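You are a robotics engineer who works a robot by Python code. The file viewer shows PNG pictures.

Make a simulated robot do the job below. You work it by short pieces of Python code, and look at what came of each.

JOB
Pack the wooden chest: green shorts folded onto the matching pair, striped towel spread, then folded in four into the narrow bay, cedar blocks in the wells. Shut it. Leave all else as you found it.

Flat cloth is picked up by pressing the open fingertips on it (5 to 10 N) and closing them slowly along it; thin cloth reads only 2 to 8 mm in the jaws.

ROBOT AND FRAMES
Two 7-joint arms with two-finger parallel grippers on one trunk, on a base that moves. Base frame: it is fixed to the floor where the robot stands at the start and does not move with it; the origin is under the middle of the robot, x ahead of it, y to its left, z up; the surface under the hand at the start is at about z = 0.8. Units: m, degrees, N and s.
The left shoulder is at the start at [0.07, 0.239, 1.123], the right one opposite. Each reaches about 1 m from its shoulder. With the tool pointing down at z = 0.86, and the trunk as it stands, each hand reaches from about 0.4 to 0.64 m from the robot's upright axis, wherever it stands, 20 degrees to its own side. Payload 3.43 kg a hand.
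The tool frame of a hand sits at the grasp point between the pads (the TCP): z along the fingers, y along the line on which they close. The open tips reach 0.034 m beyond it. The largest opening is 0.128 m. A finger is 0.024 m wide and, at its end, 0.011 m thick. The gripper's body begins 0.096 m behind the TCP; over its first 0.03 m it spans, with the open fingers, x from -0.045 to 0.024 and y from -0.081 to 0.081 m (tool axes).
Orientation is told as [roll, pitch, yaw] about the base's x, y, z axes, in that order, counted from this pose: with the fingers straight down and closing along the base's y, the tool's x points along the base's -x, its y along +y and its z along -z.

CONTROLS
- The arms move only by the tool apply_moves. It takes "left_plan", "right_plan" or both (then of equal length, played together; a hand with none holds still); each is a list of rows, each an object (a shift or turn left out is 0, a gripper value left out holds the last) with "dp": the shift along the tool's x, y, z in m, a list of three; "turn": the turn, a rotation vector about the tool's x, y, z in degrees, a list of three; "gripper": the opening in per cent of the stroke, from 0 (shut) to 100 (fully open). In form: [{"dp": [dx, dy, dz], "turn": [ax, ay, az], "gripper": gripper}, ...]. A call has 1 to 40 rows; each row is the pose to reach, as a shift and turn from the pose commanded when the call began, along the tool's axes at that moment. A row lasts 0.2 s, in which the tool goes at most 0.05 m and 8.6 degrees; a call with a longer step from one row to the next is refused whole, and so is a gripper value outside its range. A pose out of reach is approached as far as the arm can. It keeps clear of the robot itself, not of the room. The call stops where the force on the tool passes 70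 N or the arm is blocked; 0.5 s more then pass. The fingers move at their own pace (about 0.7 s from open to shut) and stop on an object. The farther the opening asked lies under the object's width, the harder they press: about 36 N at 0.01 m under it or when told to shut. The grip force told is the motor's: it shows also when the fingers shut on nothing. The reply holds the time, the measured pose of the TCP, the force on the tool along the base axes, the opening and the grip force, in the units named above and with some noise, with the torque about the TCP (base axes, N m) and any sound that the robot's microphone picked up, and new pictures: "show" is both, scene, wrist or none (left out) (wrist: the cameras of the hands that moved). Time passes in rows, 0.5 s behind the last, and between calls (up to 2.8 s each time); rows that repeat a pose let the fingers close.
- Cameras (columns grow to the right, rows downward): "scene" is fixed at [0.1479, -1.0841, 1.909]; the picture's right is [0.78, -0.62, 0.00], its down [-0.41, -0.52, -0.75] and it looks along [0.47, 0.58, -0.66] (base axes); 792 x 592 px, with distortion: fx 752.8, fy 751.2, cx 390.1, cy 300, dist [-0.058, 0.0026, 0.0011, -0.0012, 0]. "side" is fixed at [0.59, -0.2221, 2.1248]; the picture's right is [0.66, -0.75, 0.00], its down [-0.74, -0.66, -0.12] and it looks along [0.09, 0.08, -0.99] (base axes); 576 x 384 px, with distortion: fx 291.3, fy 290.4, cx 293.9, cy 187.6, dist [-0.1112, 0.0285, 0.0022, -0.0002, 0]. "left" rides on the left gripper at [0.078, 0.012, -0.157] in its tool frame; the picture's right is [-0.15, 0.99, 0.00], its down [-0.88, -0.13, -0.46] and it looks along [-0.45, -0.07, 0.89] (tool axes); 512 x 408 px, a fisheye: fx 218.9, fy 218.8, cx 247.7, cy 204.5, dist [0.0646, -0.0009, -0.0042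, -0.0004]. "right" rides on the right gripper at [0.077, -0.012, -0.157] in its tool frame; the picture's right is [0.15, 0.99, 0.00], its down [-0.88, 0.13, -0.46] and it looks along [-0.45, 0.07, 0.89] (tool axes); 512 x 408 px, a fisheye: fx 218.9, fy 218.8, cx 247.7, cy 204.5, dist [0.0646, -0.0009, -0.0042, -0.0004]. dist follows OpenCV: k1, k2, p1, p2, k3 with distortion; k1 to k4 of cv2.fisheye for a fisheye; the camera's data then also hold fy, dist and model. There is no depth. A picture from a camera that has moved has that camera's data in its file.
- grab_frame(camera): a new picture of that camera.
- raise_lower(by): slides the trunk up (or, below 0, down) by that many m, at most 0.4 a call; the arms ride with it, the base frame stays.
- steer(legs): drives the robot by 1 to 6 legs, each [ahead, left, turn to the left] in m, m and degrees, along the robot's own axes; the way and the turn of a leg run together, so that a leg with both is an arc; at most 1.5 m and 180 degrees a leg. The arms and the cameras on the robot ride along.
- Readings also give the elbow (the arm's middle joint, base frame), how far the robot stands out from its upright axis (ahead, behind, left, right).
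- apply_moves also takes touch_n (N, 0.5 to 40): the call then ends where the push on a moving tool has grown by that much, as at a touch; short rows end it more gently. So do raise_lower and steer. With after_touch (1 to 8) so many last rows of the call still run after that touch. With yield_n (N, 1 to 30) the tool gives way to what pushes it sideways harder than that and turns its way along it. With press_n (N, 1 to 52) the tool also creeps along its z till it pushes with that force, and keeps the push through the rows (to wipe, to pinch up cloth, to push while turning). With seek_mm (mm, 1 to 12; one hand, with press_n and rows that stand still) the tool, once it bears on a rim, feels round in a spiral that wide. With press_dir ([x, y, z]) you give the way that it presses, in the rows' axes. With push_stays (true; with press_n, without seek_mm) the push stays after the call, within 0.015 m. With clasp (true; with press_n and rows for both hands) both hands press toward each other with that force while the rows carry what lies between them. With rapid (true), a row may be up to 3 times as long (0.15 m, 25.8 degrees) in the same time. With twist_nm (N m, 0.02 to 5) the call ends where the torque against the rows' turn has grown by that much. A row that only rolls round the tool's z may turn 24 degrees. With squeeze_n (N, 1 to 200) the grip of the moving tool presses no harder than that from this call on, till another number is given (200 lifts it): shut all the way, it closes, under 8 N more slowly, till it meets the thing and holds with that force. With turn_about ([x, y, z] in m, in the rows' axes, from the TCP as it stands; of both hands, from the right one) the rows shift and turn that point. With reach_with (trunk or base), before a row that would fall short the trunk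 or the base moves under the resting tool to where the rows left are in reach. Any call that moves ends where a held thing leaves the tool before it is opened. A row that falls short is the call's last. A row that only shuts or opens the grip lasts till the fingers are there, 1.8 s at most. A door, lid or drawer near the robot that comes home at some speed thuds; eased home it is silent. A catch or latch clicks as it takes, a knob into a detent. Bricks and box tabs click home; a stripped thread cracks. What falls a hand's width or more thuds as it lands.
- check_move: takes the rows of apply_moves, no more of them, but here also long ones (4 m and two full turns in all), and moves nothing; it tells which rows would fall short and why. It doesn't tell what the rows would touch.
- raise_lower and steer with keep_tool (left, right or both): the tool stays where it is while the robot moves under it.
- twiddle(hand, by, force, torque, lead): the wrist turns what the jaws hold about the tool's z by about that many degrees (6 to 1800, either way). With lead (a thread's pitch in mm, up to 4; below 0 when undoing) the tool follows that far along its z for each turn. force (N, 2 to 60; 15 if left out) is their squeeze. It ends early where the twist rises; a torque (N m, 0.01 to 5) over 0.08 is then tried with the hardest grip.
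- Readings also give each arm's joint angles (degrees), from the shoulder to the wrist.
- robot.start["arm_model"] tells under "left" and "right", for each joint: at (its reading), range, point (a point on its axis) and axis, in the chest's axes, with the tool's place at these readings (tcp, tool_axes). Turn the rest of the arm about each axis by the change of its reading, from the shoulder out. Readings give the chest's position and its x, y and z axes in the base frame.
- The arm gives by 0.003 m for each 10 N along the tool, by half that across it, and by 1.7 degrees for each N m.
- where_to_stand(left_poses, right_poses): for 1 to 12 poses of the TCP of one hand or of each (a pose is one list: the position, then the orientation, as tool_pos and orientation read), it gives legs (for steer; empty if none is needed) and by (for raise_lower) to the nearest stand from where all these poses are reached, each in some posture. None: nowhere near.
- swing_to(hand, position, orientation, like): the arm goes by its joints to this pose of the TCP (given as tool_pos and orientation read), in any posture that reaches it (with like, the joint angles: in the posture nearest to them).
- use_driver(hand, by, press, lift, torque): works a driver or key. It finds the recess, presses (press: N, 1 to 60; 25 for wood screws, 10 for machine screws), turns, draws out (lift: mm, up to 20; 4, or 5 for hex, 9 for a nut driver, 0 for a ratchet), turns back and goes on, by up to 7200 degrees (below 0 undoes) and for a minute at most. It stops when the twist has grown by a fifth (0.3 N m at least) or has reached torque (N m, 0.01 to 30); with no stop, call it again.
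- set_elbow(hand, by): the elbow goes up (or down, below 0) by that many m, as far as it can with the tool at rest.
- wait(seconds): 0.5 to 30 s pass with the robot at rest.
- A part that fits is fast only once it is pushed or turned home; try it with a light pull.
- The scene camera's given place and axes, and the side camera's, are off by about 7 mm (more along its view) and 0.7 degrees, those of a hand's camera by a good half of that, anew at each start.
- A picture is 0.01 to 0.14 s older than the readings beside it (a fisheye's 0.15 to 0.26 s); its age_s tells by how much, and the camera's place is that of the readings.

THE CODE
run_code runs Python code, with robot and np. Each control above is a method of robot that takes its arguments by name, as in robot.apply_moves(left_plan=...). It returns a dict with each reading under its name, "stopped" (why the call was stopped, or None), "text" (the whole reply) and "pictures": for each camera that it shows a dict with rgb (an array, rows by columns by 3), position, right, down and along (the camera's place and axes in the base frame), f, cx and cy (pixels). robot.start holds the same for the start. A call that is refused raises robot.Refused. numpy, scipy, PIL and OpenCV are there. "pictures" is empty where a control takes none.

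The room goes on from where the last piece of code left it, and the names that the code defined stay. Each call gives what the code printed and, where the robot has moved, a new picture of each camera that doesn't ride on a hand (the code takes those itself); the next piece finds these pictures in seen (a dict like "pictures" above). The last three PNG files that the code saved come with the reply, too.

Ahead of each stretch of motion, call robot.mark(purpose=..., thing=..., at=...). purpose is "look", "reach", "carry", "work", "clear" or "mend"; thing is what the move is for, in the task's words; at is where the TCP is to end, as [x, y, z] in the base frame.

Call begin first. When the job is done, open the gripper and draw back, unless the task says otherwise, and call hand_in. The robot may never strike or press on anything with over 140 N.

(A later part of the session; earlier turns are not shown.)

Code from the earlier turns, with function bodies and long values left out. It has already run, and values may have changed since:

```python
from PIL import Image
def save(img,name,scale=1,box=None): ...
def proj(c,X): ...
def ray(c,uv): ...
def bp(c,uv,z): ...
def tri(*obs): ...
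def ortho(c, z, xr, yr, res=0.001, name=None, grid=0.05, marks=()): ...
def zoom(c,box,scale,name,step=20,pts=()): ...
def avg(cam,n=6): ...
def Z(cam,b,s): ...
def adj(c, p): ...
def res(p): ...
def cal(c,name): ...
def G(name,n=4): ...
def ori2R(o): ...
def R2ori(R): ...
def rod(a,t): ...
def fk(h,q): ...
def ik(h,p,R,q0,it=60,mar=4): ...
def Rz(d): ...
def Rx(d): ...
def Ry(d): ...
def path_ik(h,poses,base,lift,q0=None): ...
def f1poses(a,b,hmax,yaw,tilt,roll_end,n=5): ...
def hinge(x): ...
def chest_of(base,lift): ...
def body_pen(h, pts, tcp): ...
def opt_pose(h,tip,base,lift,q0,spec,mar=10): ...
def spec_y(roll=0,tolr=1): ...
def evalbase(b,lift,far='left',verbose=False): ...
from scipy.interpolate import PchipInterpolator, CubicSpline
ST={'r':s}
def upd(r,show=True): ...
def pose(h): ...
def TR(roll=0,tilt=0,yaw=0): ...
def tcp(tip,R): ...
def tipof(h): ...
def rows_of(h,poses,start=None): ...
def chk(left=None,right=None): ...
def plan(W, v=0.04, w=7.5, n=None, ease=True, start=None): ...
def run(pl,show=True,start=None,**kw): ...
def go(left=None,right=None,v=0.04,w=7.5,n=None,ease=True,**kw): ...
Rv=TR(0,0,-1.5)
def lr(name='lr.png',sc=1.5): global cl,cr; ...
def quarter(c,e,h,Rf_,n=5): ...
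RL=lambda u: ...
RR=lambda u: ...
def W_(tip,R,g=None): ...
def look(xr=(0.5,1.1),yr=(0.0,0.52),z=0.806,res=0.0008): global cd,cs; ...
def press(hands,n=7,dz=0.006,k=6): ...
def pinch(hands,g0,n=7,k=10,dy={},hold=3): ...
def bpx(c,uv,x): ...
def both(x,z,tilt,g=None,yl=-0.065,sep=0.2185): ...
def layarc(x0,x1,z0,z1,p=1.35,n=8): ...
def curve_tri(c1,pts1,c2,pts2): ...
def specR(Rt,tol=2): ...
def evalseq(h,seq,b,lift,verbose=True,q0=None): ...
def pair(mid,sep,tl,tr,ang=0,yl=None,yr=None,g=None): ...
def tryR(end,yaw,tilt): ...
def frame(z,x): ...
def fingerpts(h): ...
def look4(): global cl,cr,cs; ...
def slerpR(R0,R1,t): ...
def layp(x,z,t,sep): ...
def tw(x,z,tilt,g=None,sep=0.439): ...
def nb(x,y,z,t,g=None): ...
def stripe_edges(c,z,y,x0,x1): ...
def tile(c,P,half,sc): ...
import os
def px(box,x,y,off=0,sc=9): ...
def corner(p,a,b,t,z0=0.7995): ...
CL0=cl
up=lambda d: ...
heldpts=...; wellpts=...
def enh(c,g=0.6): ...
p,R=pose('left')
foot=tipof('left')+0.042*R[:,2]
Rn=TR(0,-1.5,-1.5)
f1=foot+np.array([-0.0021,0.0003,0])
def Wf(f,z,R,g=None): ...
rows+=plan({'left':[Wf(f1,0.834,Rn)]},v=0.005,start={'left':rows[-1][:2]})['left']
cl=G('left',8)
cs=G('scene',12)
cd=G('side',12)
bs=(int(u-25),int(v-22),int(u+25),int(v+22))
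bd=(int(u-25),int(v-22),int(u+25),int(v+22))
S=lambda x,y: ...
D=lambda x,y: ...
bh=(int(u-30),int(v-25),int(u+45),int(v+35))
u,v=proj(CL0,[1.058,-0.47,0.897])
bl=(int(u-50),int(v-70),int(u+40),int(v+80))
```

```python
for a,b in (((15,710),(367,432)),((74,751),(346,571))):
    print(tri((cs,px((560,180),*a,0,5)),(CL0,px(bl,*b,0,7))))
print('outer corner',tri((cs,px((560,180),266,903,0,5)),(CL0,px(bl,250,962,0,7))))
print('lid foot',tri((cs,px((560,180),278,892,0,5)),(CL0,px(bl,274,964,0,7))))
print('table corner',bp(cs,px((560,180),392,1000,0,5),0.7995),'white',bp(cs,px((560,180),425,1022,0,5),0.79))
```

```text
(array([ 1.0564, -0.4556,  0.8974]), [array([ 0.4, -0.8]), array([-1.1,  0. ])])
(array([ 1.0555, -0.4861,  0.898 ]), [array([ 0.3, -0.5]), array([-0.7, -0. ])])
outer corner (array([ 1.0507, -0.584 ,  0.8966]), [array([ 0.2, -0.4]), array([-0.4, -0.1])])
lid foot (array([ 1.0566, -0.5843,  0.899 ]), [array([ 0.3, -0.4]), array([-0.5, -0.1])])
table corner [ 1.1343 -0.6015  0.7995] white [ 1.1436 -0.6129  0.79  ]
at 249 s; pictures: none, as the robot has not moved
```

```python
HG=np.array([1.0605,-0.3000,0.8978]);ex=Rz(-1.5)@np.array([1.,0,0]);ez=np.array([0,0,1.])
TABT=np.array([1.1147,-0.301,1.2373]);print('tab r',np.hypot((TABT-HG)@ex,TABT[2]-HG[2]),'phi',90+np.degrees(np.arctan2((TABT-HG)@ex,TABT[2]-HG[2])))
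def lidR(tau): return Rz(-1.5)@TR(0,tau,-90)
def lidpose(phi,rN,tau,g,off=0.0):
    # near fingertip's inner corner at polar (rN,phi) and off in front of the lid plane
    f=np.radians(phi);rad=-np.cos(f)*ex+np.sin(f)*ez;tan=np.sin(f)*ex+np.cos(f)*ez
    N=HG+rN*rad-off*tan;R=lidR(tau)
    n=np.cos(np.radians(tau))*ex+np.sin(np.radians(tau))*ez
    return N+n*g/2,R
print(np.round(lidR(30),2))
def sched(phi,t0=28,t1=58): return t0+(t1-t0)*(99-phi)/99
b=(0.2322,-0.2473,-12.7)
for lift in (0.085,0.16,0.23,0.30):
    seq=[lidpose(ph,0.325,sched(ph),0.024) for ph in (99,85,70,55,40,25,12,0)]
    print('lift',lift);evalseq('left',seq,b,lift)
```

```text
tab r 0.3438003989632636 phi 99.0717809019415
[[ 0.03  0.87  0.5 ]
 [ 1.   -0.02 -0.01]
 [-0.    0.5  -0.87]]
lift 0.085
left [ 1.12 -0.3   1.22] 0.3 [111.   9. -94.  41.  85. -85. -47.] [ 0.75 -0.09  1.36]
left [ 1.04 -0.3   1.23] 0.0 [115.  20. -94.  73.  82. -87. -26.] [ 0.75 -0.    1.38]
left [ 0.96 -0.3   1.21] 0.0 [117.  25. -94.  97.  79. -89.  -8.] [0.74 0.04 1.39]
left [ 0.88 -0.3   1.17] 0.0 [116.  26. -95. 116.  74. -93.  10.] [0.74 0.05 1.39]
left [ 0.82 -0.29  1.12] 0.0 [113.  23. -98. 131.  67. -99.  27.] [0.75 0.02 1.37]
left [ 0.77 -0.29  1.04] 0.9 [ 107.   15. -104.  139.   59. -107.   44.] [ 0.77 -0.04  1.33]
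left [ 0.75 -0.29  0.98] 2.6 [ 106.    4. -120.  141.   53. -108.   62.] [ 0.76 -0.12  1.31]
left [ 0.74 -0.29  0.91] 0.4 [ 102.   -6. -135.  138.   44. -108.   75.] [ 0.75 -0.19  1.27]
lift 0.16
left [ 1.12 -0.3   1.22] 0.2 [107.  13. -96.  52.  83. -80. -39.] [ 0.77 -0.06  1.4 ]
left [ 1.04 -0.3   1.23] 0.0 [110.  22. -97.  80.  78. -83. -20.] [0.76 0.01 1.42]
left [ 0.96 -0.3   1.21] 0.0 [111.  26. -97. 102.  73. -86.  -2.] [0.75 0.04 1.43]
left [ 0.88 -0.3   1.17] 0.0 [110.  26. -99. 120.  66. -92.  15.] [0.76 0.04 1.42]
left [ 0.82 -0.29  1.12] 0.0 [ 105.   21. -103.  133.   57. -100.   32.] [0.77 0.01 1.39]
left [ 0.77 -0.29  1.04] 0.4 [  99.   13. -113.  138.   48. -108.   48.] [ 0.78 -0.06  1.34]
left [ 0.75 -0.29  0.98] 0.1 [  98.    1. -130.  138.   41. -108.   66.] [ 0.77 -0.14  1.32]
left [ 0.74 -0.29  0.91] 0.2 [  91.   -6. -141.  132.   35. -109.   74.] [ 0.75 -0.19  1.27]
lift 0.23
left [ 1.12 -0.3   1.22] 0.2 [103.  15. -99.  58.  81. -76. -34.] [ 0.77 -0.04  1.44]
left [ 1.04 -0.3   1.23] 0.0 [ 106.   23. -100.   84.   74.  -78.  -15.] [0.77 0.02 1.46]
left [ 0.96 -0.3   1.21] 0.0 [ 106.   26. -101.  105.   66.  -83.    3.] [0.76 0.04 1.46]
left [ 0.88 -0.3   1.17] 0.0 [ 104.   25. -103.  122.   58.  -91.   20.] [0.77 0.03 1.44]
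left [ 0.82 -0.29  1.12] 0.0 [  97.   20. -108.  132.   47. -100.   35.] [ 0.78 -0.    1.4 ]
left [ 0.77 -0.29  1.04] 0.0 [  91.   12. -119.  136.   37. -108.   49.] [ 0.78 -0.06  1.35]
left [ 0.75 -0.29  0.98] 0.0 [  89.    1. -136.  132.   32. -108.   66.] [ 0.77 -0.14  1.32]
left [ 0.74 -0.29  0.91] 0.7 [  80.   -1. -141.  124.   25. -109.   67.] [ 0.75 -0.15  1.26]
lift 0.3
left [ 1.12 -0.3   1.22] 0.2 [  98.   16. -102.   60.   78.  -70.  -31.] [ 0.78 -0.04  1.48]
left [ 1.04 -0.3   1.23] 0.0 [ 101.   23. -103.   86.   69.  -74.  -11.] [0.77 0.02 1.5 ]
left [ 0.96 -0.3   1.21] 0.0 [ 101.   26. -104.  106.   60.  -80.    7.] [0.77 0.04 1.49]
left [ 0.88 -0.3   1.17] 0.0 [  97.   24. -107.  121.   49.  -89.   23.] [0.78 0.03 1.47]
left [ 0.82 -0.29  1.12] 0.0 [  90.   20. -112.  130.   38. -100.   36.] [ 0.78 -0.01  1.41]
left [ 0.77 -0.29  1.04] 0.0 [  81.   13. -122.  130.   26. -108.   46.] [ 0.78 -0.05  1.34]
left [ 0.75 -0.29  0.98] 0.0 [  79.    3. -137.  124.   23. -108.   61.] [ 0.76 -0.12  1.32]
left [ 0.74 -0.29  0.91] 0.1 [  69.    2. -140.  114.   14. -109.   60.] [ 0.74 -0.12  1.25]
at 249 s; pictures: none, as the robot has not moved
```

```python
for lift in (0.085,0.16):
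    seq=[lidpose(ph,0.325,sched(ph,28,45),0.024) for ph in (99,85,70,55,40,25,12,0)]
    print('lift',lift);evalseq('left',seq,b,lift)
t0,R0=lidpose(99,0.3185,28,0.024,0.009)
pre=t0-0.05*R0[:,2]
print(t0,pre)
Lw=[W_([0.964,-0.384,0.93],Rv),W_([0.965,-0.35,1.05],TR(0,8,-30)),W_([1.00,-0.31,1.2],lidR(20)@Rz(-25)),W_([1.05,-0.301,1.262],lidR(26)),W_(pre,R0),W_(t0,R0)]
chk(Lw+[W_(*lidpose(ph,0.325,sched(ph,28,45),0.024)) for ph in (85,70,55,40,25,12,0)]);
```

```text
lift 0.085
left [ 1.12 -0.3   1.22] 0.3 [111.   9. -94.  41.  85. -85. -47.] [ 0.75 -0.09  1.36]
left [ 1.04 -0.3   1.23] 0.0 [115.  19. -94.  71.  84. -88. -27.] [ 0.75 -0.01  1.38]
left [ 0.96 -0.3   1.21] 0.0 [117.  24. -94.  93.  82. -90. -11.] [0.74 0.03 1.39]
left [ 0.88 -0.3   1.17] 0.0 [117.  26. -94. 111.  80. -92.   5.] [0.74 0.05 1.39]
left [ 0.82 -0.29  1.11] 0.0 [114.  24. -96. 126.  75. -94.  21.] [0.75 0.03 1.37]
left [ 0.78 -0.29  1.04] 0.0 [ 108.   20. -101.  136.   66.  -99.   36.] [ 0.76 -0.01  1.33]
left [ 0.75 -0.29  0.97] 0.6 [ 101.   14. -108.  139.   57. -103.   46.] [ 0.78 -0.05  1.28]
left [ 0.74 -0.29  0.91] 0.2 [  94.   11. -117.  138.   45. -106.   52.] [ 0.78 -0.07  1.22]
lift 0.16
left [ 1.12 -0.3   1.22] 0.2 [107.  13. -96.  52.  83. -80. -39.] [ 0.77 -0.06  1.4 ]
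left [ 1.04 -0.3   1.23] 0.0 [110.  21. -97.  78.  80. -83. -22.] [0.76 0.01 1.42]
left [ 0.96 -0.3   1.21] 0.0 [111.  26. -97.  99.  77. -86.  -5.] [0.75 0.04 1.43]
left [ 0.88 -0.3   1.17] 0.0 [110.  26. -98. 116.  72. -89.  11.] [0.75 0.04 1.42]
left [ 0.82 -0.29  1.11] 0.0 [ 106.   24. -101.  129.   65.  -94.   26.] [0.77 0.02 1.39]
left [ 0.78 -0.29  1.04] 0.0 [  99.   18. -107.  136.   55. -100.   40.] [ 0.78 -0.02  1.34]
left [ 0.75 -0.29  0.97] 0.0 [  91.   14. -114.  137.   44. -105.   47.] [ 0.78 -0.05  1.28]
left [ 0.74 -0.29  0.91] 0.0 [  84.   11. -122.  133.   33. -106.   50.] [ 0.78 -0.07  1.22]
[ 1.112  -0.3013  1.2194] [ 1.0885 -0.3007  1.2636]
every row is in reach
at 249 s; pictures: scene, side
```

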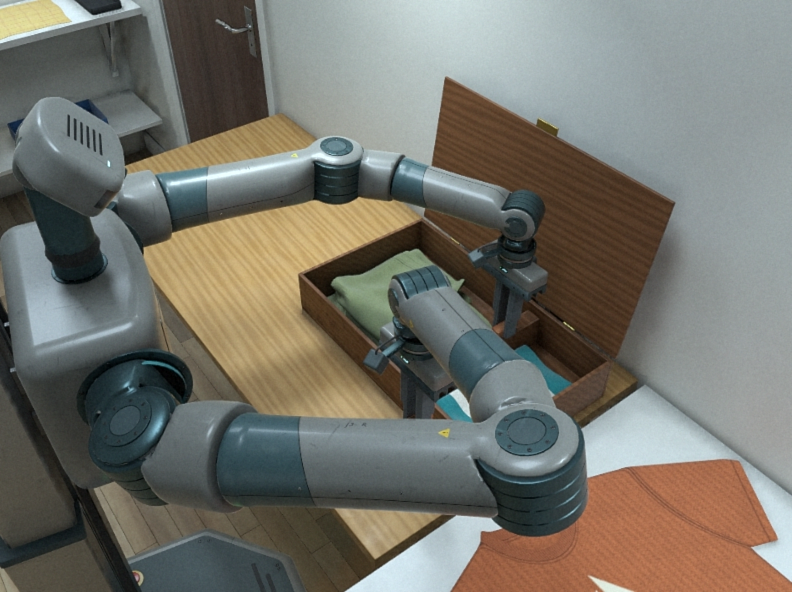

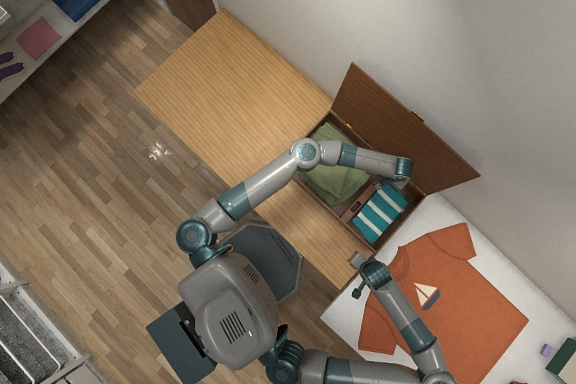

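```python
p,R=pose('left');tl=tipof('left')
op=[W_(tl+up(0.0005),R,24),W_(tl+up(0.002),R,24)]
pre=t0-0.045*R0[:,2]
pr,Rr=pose('right');tr=tipof('right')
WN=np.array([0.8143,-0.3810,0.875])
Lw=[W_([0.964,-0.384,0.925],Rv,24),W_([0.965,-0.35,1.05],TR(0,8,-30),22),W_([1.00,-0.31,1.2],lidR(20)@Rz(-25),20),W_([1.05,-0.301,1.262],lidR(26),19),W_(pre,R0,19)]
Rw=[W_(tr+[0.002,0.001,0],Rv),W_([0.675,-0.485,0.972],Rv),W_([0.765,-0.415,0.968],Rv),W_([0.807,-0.386,0.942],Rv),W_([WN[0],WN[1],0.925],Rv)]
pl=plan({'left':Lw,'right':Rw},v=0.04,w=7.5,start={'left':op[-1][:2]})
pl['left']=op+[(a,b_,max(g,19) if i>3 else 24) for i,(a,b_,g) in enumerate(pl['left'])];pl['right']=[(pr,Rr,None)]*2+pl['right']
for a,b_ in zip(pl['left'],pl['right']): print(np.round(a[0]+0.034*a[1][:,2],3),round(a[2]),np.round(b_[0]+0.034*b_[1][:,2],3))
r=chk(pl['left'],pl['right'])
```

```text
[ 0.964 -0.384  0.878] 24 [ 0.635 -0.514  0.97 ]
[ 0.964 -0.384  0.879] 24 [ 0.635 -0.514  0.97 ]
[ 0.964 -0.384  0.895] 24 [ 0.636 -0.514  0.97 ]
[ 0.964 -0.384  0.922] 24 [ 0.637 -0.514  0.97 ]
[ 0.964 -0.382  0.951] 24 [ 0.641 -0.511  0.97 ]
[ 0.964 -0.375  0.978] 24 [ 0.648 -0.506  0.971]
[ 0.964 -0.366  1.004] 23 [ 0.656 -0.499  0.971]
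[ 0.964 -0.357  1.029] 22 [ 0.666 -0.492  0.972]
[ 0.965 -0.349  1.054] 22 [ 0.677 -0.484  0.972]
[ 0.968 -0.342  1.081] 22 [ 0.689 -0.474  0.972]
[ 0.972 -0.334  1.107] 21 [ 0.704 -0.462  0.971]
[ 0.978 -0.326  1.133] 21 [ 0.721 -0.449  0.971]
[ 0.985 -0.319  1.158] 21 [ 0.737 -0.436  0.97 ]
[ 0.993 -0.314  1.181] 20 [ 0.752 -0.424  0.969]
[ 1.    -0.31   1.201] 20 [ 0.766 -0.414  0.968]
[ 1.009 -0.307  1.221] 20 [ 0.777 -0.406  0.965]
[ 1.019 -0.304  1.24 ] 19 [ 0.788 -0.399  0.959]
[ 1.032 -0.302  1.255] 19 [ 0.798 -0.392  0.951]
[ 1.049 -0.301  1.262] 19 [ 0.807 -0.386  0.943]
[ 1.073 -0.301  1.261] 19 [ 0.812 -0.383  0.932]
[ 1.091 -0.301  1.259] 19 [ 0.814 -0.381  0.925]
every row is in reach
at 249 s; pictures: scene, side
```

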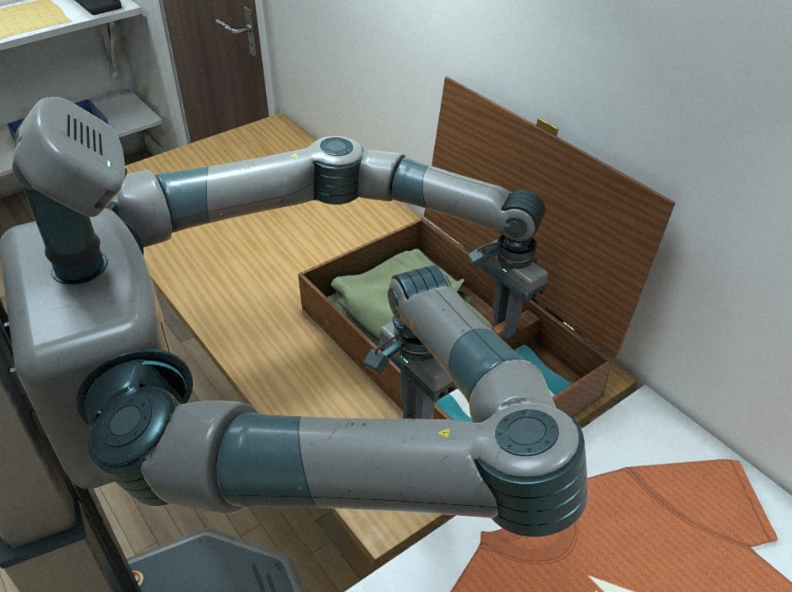

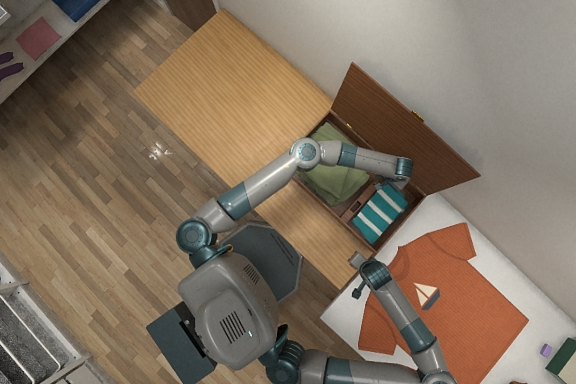

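```python
robot.mark(purpose='carry',thing='cedar block',at=list(pl['right'][-1][0]))
run(pl)
cr=G('right',16);cl=G('left',12)
ortho(enh(cr),0.875,(0.76,1.01),(-0.42,-0.345),0.00022,'t.png',grid=0.01)
zoom(enh(cr),(220,135,276,224),11,'a.png',10,[p+np.array([0,0,0.004]) for p in wellpts(WN)]+heldpts('right'))
save(cl['rgb'],'l.png',2)
print(tipof('right'),cr['position'])
```

```text
t 255.3 stopped None base [0.2321, -0.2473, -12.7]
  left [1.0756, -0.3008, 1.2879] [28.0, 0.0, -91.3] F [-1.1, -3.2, -0.2] w 0.0251 g 0.2 q [114.3, 10.9, -90.0, 48.8, 83.7, -90.5, -41.9]
  right [0.8141, -0.3806, 0.959] [0.0, -0.1, -1.5] F [0.6, -0.5, -0.5] w 0.0192 g 17.7 q [99.2, 15.2, -104.4, 94.6, -82.3, 77.3, -113.6]
  >> ["left joints allow a turn about the tool's z of: [120.0, -210.0]", "right joints allow a turn about the tool's z of: [310.0, -50.0]"]
[ 0.8142 -0.3806  0.925 ] [ 0.7388 -0.3889  1.114 ]
at 255 s; pictures: scene, side, t.png, a.png, l.png
```

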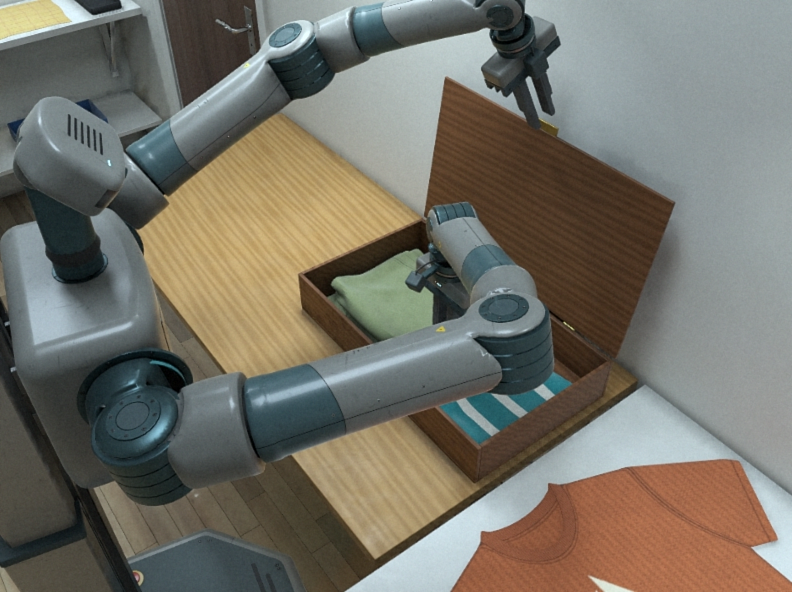

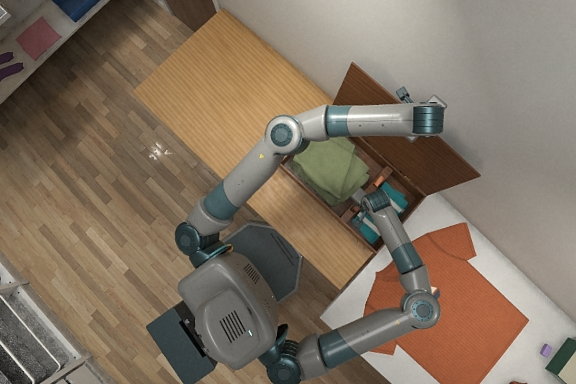

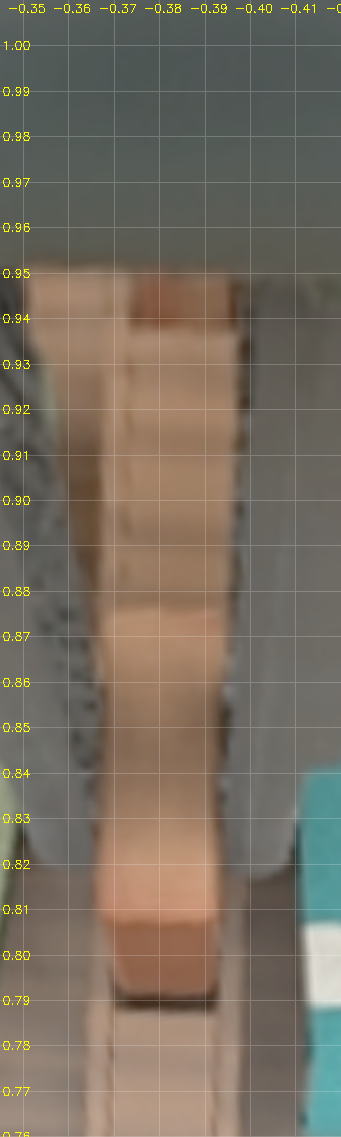

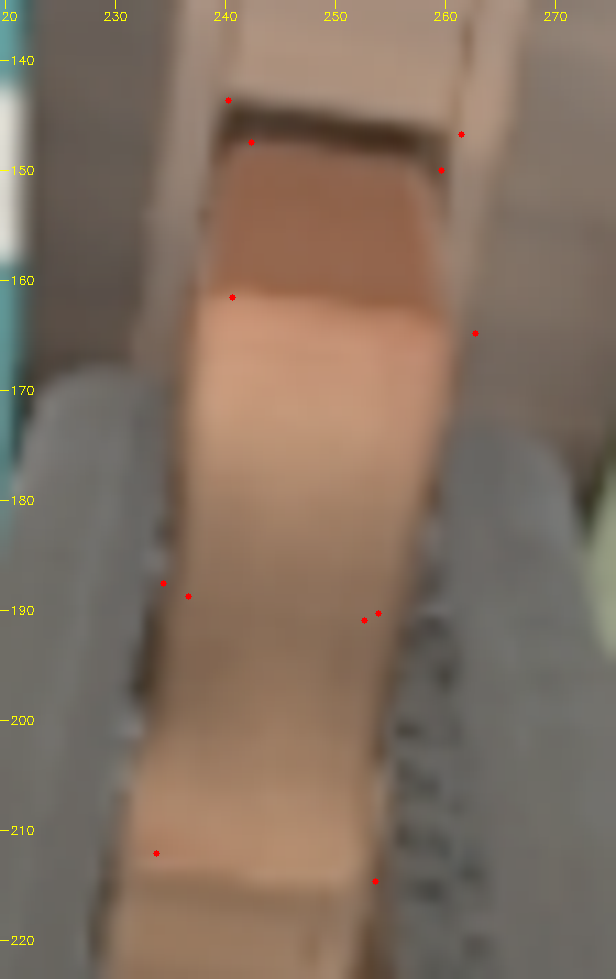

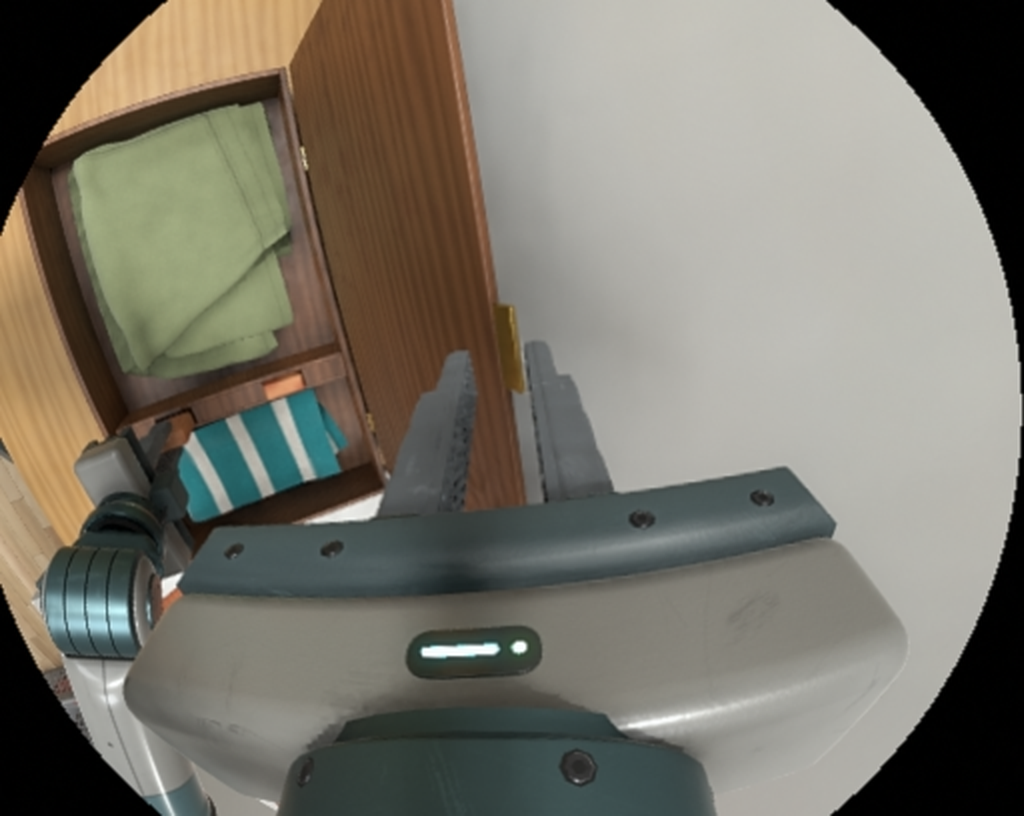

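```python
CLT=cl
tr=tipof('right');T=np.array([tr[0]-0.0007,tr[1]+0.0004,0.0])
pl=plan({'right':[W_(T+up(0.921),Rv),W_(T+up(0.8765),Rv)]},v=0.005)
robot.mark(purpose='carry',thing='cedar block',at=list(tcp(T+up(0.8765),Rv)))
run(pl,touch_n=5)
print(tipof('right'))
cr=G('right',8);zoom(enh(cr),(195,110,305,230),7,'a.png',20)
zoom(enh(CLT,0.8),(60,165,200,275),8,'b.png',20)
```

```text
t 258.1 stopped None base [0.2322, -0.2473, -12.7]
  left [1.0754, -0.3008, 1.288] [28.0, 0.0, -91.3] F [-0.9, -3.1, -0.3] w 0.0251 g 0.1 q [114.3, 10.9, -90.0, 48.8, 83.7, -90.5, -41.9]
  right [0.814, -0.3804, 0.9116] [0.0, -0.1, -1.5] F [0.0, 0.2, 1.2] w 0.0192 g 17.3 q [95.3, 14.7, -106.3, 93.9, -86.1, 74.7, -113.1]
  >> ["right joints allow a turn about the tool's z of: [290.0, -50.0]"]
[ 0.8141 -0.3804  0.8776]
at 258 s; pictures: scene, side, a.png, b.png
```

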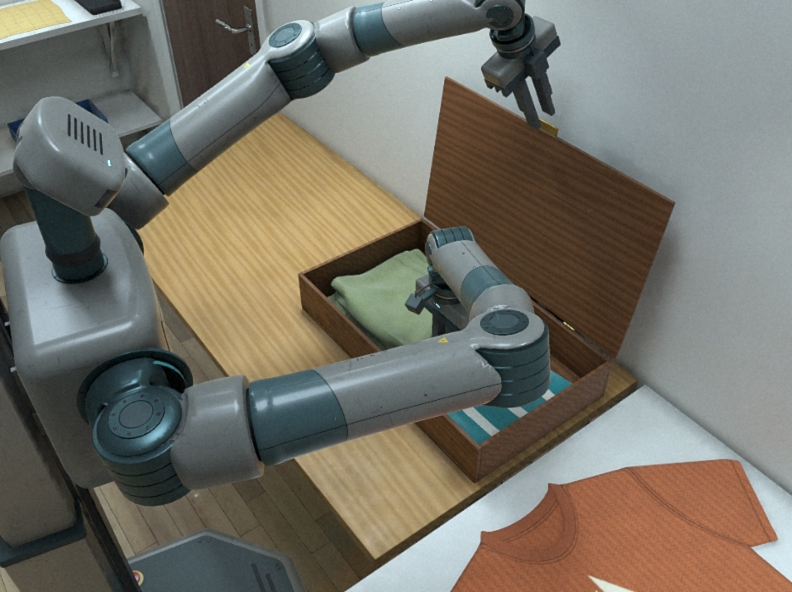

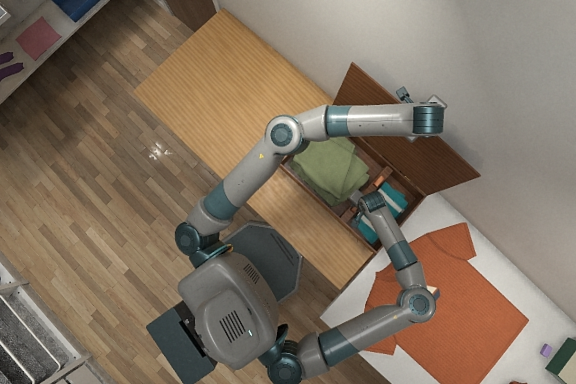

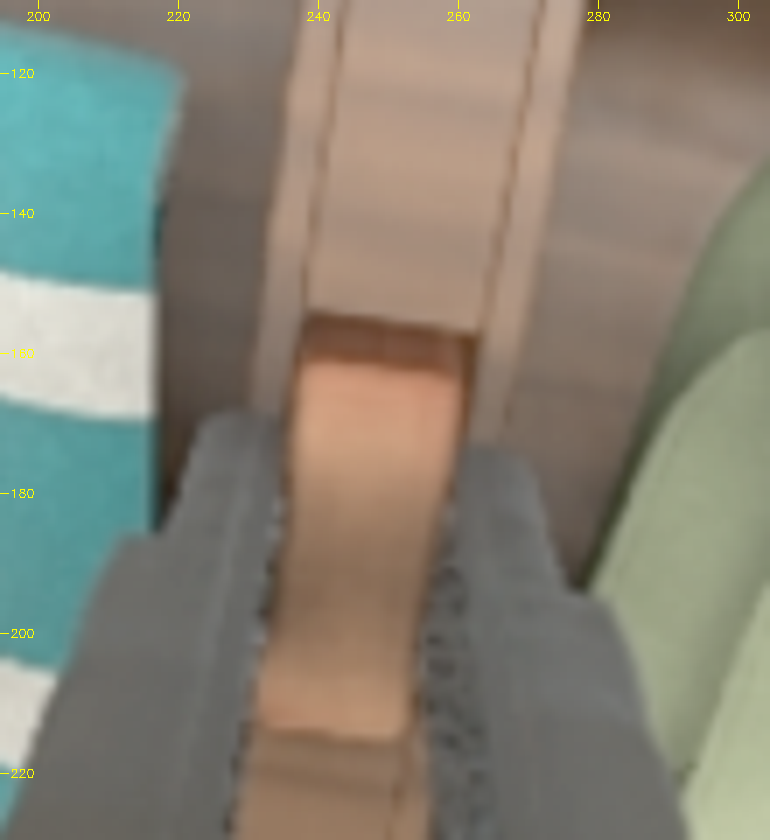

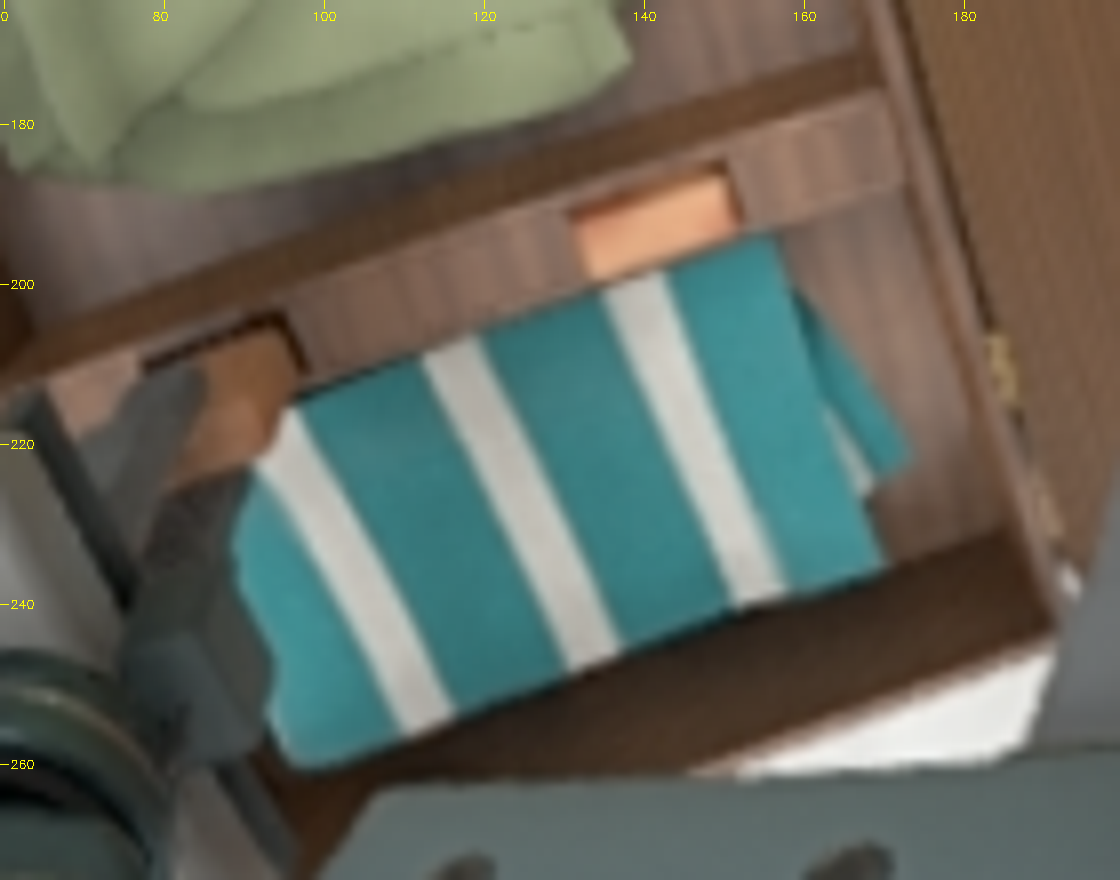

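```python
cl=G('left',16)
ortho(enh(cl,0.85),0.82,(0.70,1.09),(-0.61,0.02),0.0005,'ol.png')
u,v=proj(cl,TABT);bt=(int(u-45),int(v-45),int(u+45),int(v+55))
ey=Rz(-1.5)@np.array([0,1.,0])
zoom(enh(cl,0.85),bt,9,'a.png',10,[TABT+0.025*ey,TABT-0.025*ey,np.array([1.1133,-0.2773,1.2254]),np.array([1.1122,-0.3283,1.2258])]);print(bt)
```

```text
(214, 126, 304, 226)
at 258 s; pictures: ol.png, a.png
```

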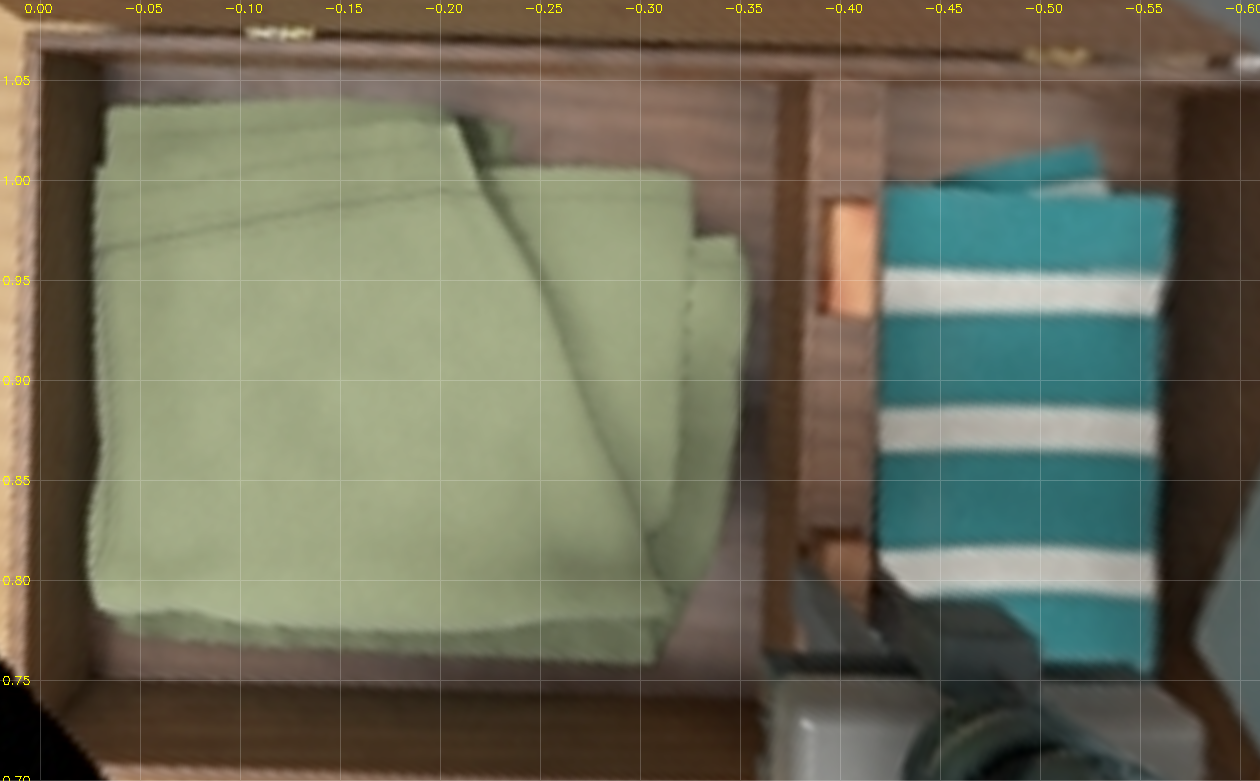

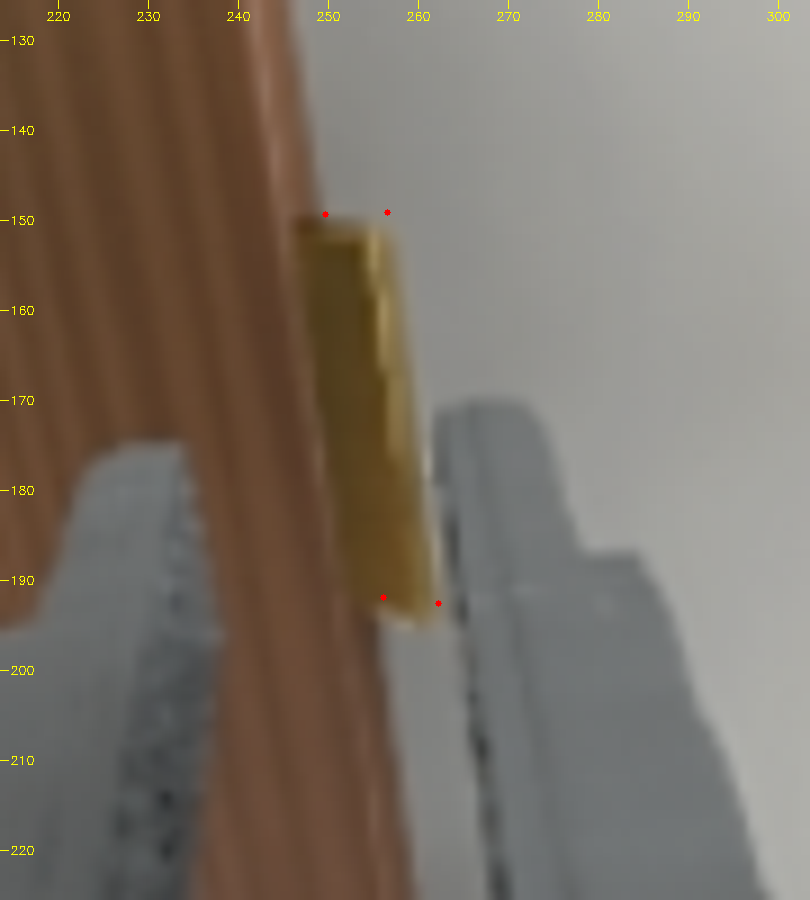

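```python
L_=lambda x,y:(cl,px(bt,x,y,0,9))
a1=tri(S(262,262),D(1133,296),L_(380,228));a2=tri(S(582,425),D(1318,445),L_(436,625));print(a1,a2)
TABT=(a1[0]+a2[0])/2;print(TABT,'r',np.hypot((TABT-HG)@ex,TABT[2]-HG[2]),'phi',90+np.degrees(np.arctan2((TABT-HG)@ex,TABT[2]-HG[2])))
# hinge knuckles seen by the left camera now
u,v=proj(cl,[1.065,-0.13,0.898]);b1=(int(u-20),int(v-20),int(u+20),int(v+20));zoom(enh(cl,0.85),b1,14,'a.png',10,[HG+ey*0.155,HG+ey*0.185])
u,v=proj(cl,[1.056,-0.47,0.898]);b2=(int(u-20),int(v-20),int(u+20),int(v+20));zoom(enh(cl,0.85),b2,14,'b.png',10,[HG-ey*0.155,HG-ey*0.185])
Image.fromarray(np.hstack([np.array(Image.open('a.png')),np.array(Image.open('b.png'))])).save('o.png');os.remove('a.png');os.remove('b.png')
ortho(enh(CL0,0.7),0.896,(0.69,0.77),(-0.60,-0.22),0.0003,'t.png',grid=0.01)
```

```text
(array([ 1.1146, -0.2773,  1.2386]), [array([-0.6,  0.3]), array([0.1, 0.1]), array([ 1. , -0.1])]) (array([ 1.1136, -0.3264,  1.2402]), [array([-0.6, -0.1]), array([0.2, 0.6]), array([ 1.3, -1.2])])
[ 1.1141 -0.3019  1.2394] r 0.34578632346752675 phi 98.91786965200697
at 258 s; pictures: o.png, t.png
```

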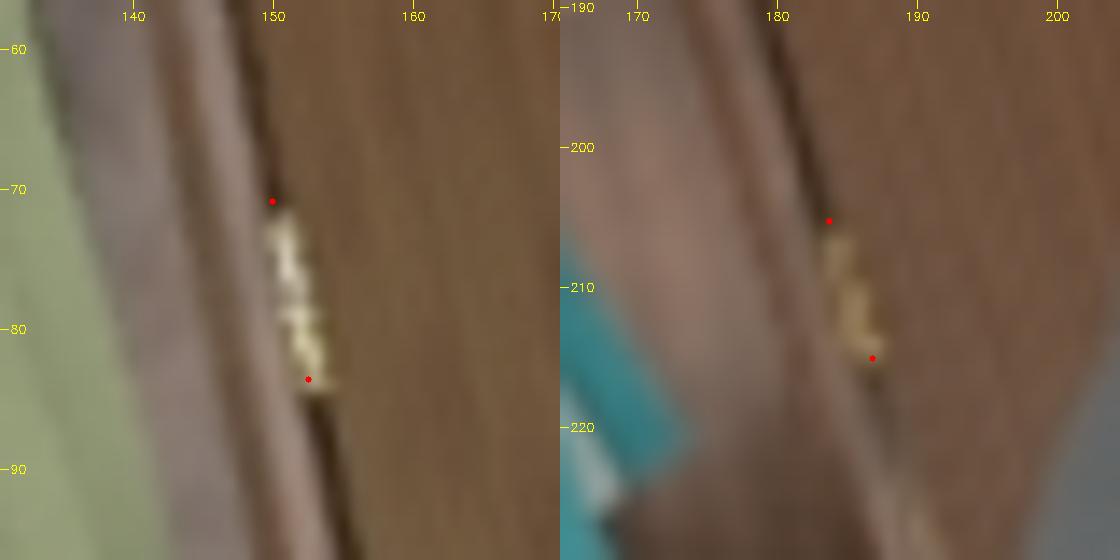

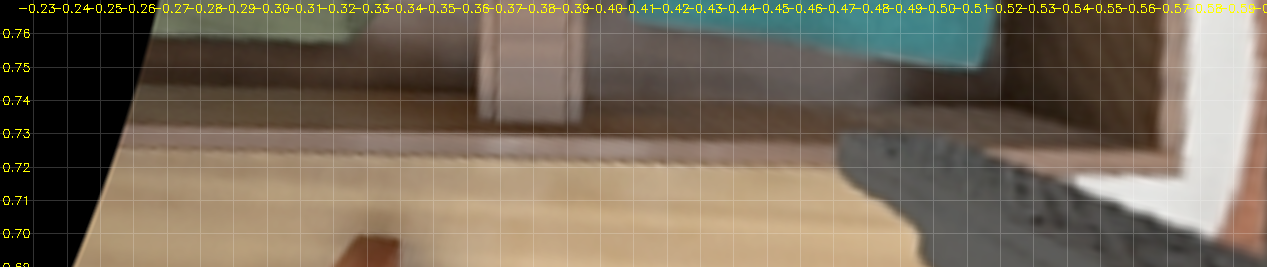

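```python
HG=np.array([1.0605,-0.3005,0.8978])
t0,R0=lidpose(98.9,0.3195,28,0.025,0.0092)
tl=tipof('left');print(t0,tl,R0.T@(t0-tl),R0.T@(TABT-t0))
pr,Rr=pose('right');tr=tipof('right')
opR=[W_(tr+up(0.0005),Rr,24),W_(tr+up(0.002),Rr,24)]
Rw=[W_(tr+up(0.04),Rv,26),W_([0.78,-0.41,0.96],TR(0,0,-6),32),W_([0.68,-0.52,0.99],TR(0,0,-18),38),W_([0.59,-0.60,1.0],TR(0,0,-30),40)]
plR=opR+[(a,b_,max(g,24)) for a,b_,g in plan({'right':Rw},v=0.042,start={'right':opR[-1][:2]})['right']]
n=len(plR);pL,RL=pose('left')
plL=[(pL,RL,None)]*(n-6)+plan({'left':[W_(t0,R0)]},n=6)['left']
print(n);r=chk(plL,plR)
if 'every row' in r['text']:
    robot.mark(purpose='clear',thing='cedar block',at=list(plR[-1][0]))
    run({'left':plL,'right':plR})
    cl=G('left',10);save(cl['rgb'],'l.png',2)
    zoom(enh(cl,0.85),(200,130,310,240),7,'a.png',10,[TABT+0.025*ey,TABT-0.025*ey])
```

```text
[ 1.1119 -0.3018  1.2207] [ 1.0914 -0.3012  1.258 ] [-0.0001  0.0006  0.0425] [ 0.      0.0107 -0.0154]
13
every row is in reach
t 262.4 stopped None base [0.2321, -0.2473, -12.7]
  left [1.0963, -0.3012, 1.2508] [28.0, 0.1, -91.3] F [-0.5, -1.9, -0.7] w 0.0251 g 0.2 q [110.9, 10.5, -90.3, 46.8, 81.9, -87.5, -43.2]
  right [0.5899, -0.6, 1.0338] [0.1, 0.1, -29.9] F [-0.3, -0.8, -0.5] w 0.049 g 0.1 q [114.0, 57.8, -106.7, 135.8, -78.6, 83.6, -87.1]
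  >> ["left joints allow a turn about the tool's z of: [120.0, -220.0]", "right joints allow a turn about the tool's z of: [260.0, -80.0]"]
at 262 s; pictures: scene, side, l.png, a.png
```

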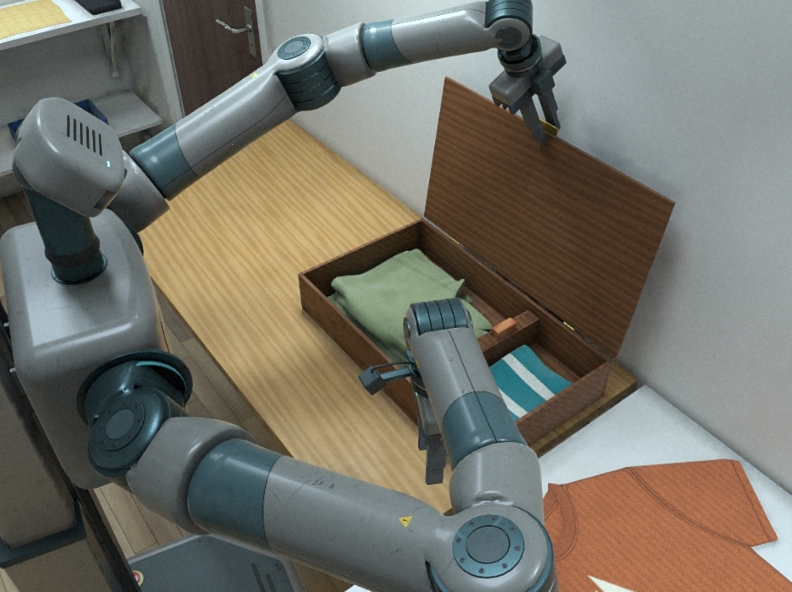

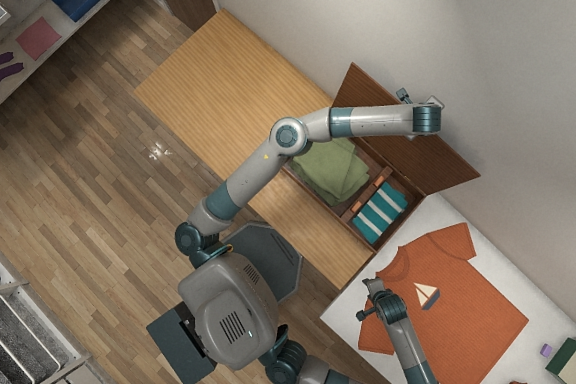

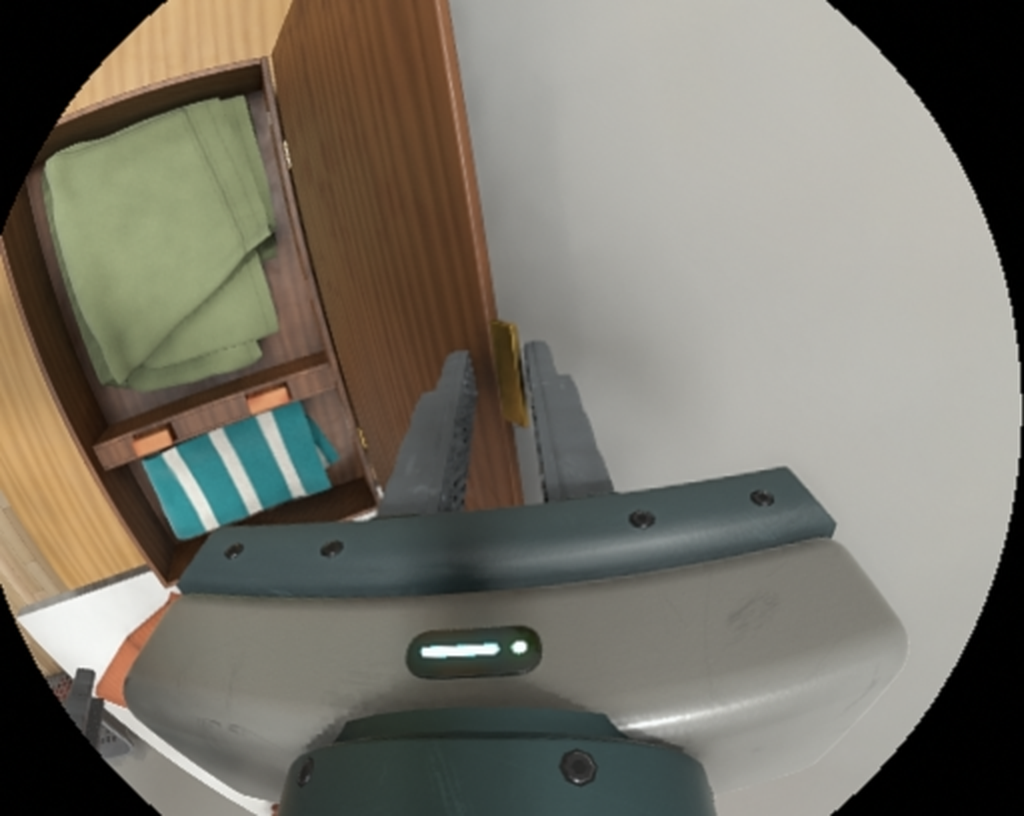

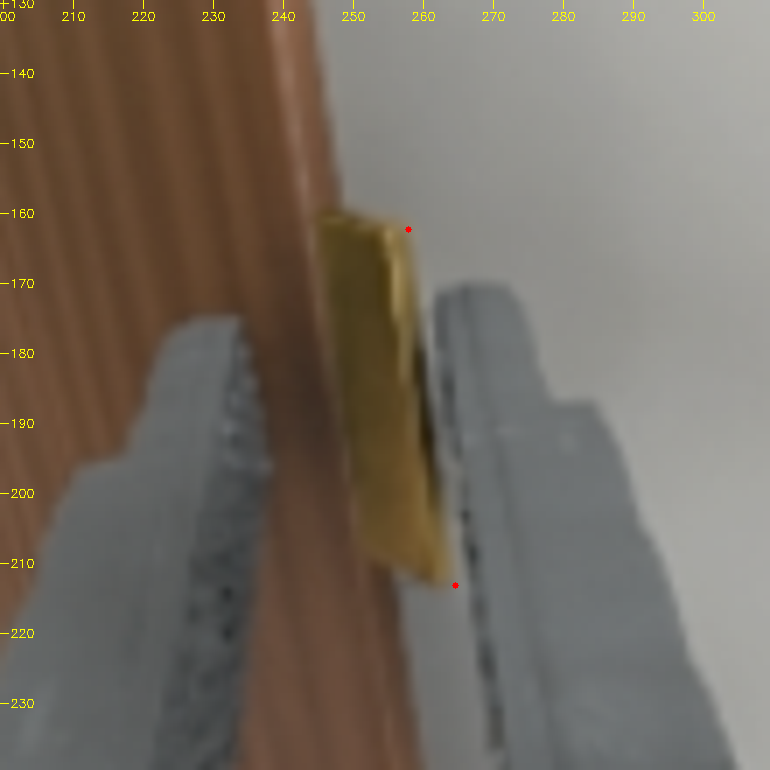

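```python
phi0=98.9-np.degrees(0.0092/0.3195);phi1=11
N=26;sp=np.ones(N);sp[:4]=[0.2,0.4,0.6,0.8];sp[-4:]=[0.85,0.7,0.5,0.25]
phs=phi0+(phi1-phi0)*np.cumsum(sp)/sp.sum()
rNf=PchipInterpolator([11,22,45,70,98],[0.3310,0.3285,0.3235,0.3205,0.3196])
arc=[]
for ph in phs:
    g=0.025 if ph>50 else 0.029
    tau=28+17*(phi0-ph)/phi0
    arc.append(W_(*lidpose(ph,float(rNf(ph)),tau,g),None if ph>50 else 23))
for a,ph in zip(arc,phs): print(round(ph,1),np.round(a[0]+0.034*a[1][:,2],3))
r=chk(arc)
if 'every row' in r['text']:
    robot.mark(purpose='work',thing='chest lid',at=list(arc[-1][0]))
    run({'left':arc})
    cl=G('left',12);save(cl['rgb'],'l.png',2);cr=G('right',8);save(cr['rgb'],'r.png',2)
    zoom(enh(cl,0.85),(200,130,310,240),7,'a.png',10)
```

```text
96.5 [ 1.108 -0.302  1.221]
94.9 [ 1.099 -0.302  1.222]
92.6 [ 1.086 -0.301  1.223]
89.5 [ 1.069 -0.301  1.224]
85.6 [ 1.047 -0.3    1.223]
81.8 [ 1.026 -0.3    1.221]
77.9 [ 1.004 -0.299  1.217]
74.0 [ 0.983 -0.298  1.212]
70.2 [ 0.962 -0.298  1.206]
66.3 [ 0.942 -0.297  1.198]
62.4 [ 0.922 -0.297  1.189]
58.6 [ 0.903 -0.296  1.179]
54.7 [ 0.885 -0.296  1.168]
50.8 [ 0.867 -0.295  1.155]
47.0 [ 0.852 -0.295  1.143]
43.1 [ 0.836 -0.295  1.128]
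39.2 [ 0.821 -0.294  1.112]
35.4 [ 0.807 -0.294  1.095]
31.5 [ 0.794 -0.294  1.077]
27.6 [ 0.782 -0.293  1.059]
23.8 [ 0.771 -0.293  1.039]
19.9 [ 0.762 -0.293  1.019]
16.6 [ 0.755 -0.293  1.002]
13.9 [ 0.751 -0.292  0.987]
12.0 [ 0.748 -0.292  0.976]
11.0 [ 0.746 -0.292  0.971]
every row is in reach
t 268.2 stopped None base [0.2321, -0.2473, -12.7]
  left [0.7215, -0.2898, 0.9966] [42.7, -0.1, -91.6] F [-2.7, -3.0, -3.8] w 0.0295 g 1.4 q [105.8, 11.9, -112.8, 140.6, 57.3, -99.0, 51.6]
  right [0.5901, -0.6006, 1.0337] [0.2, 0.1, -29.9] F [0.0, -0.7, -0.6] w 0.049 g 0.0 q [113.8, 57.8, -106.7, 135.6, -78.7, 83.6, -87.2]
  >> ["left joints allow a turn about the tool's z of: [190.0, -130.0]"]
at 268 s; pictures: scene, side, l.png, r.png, a.png
```

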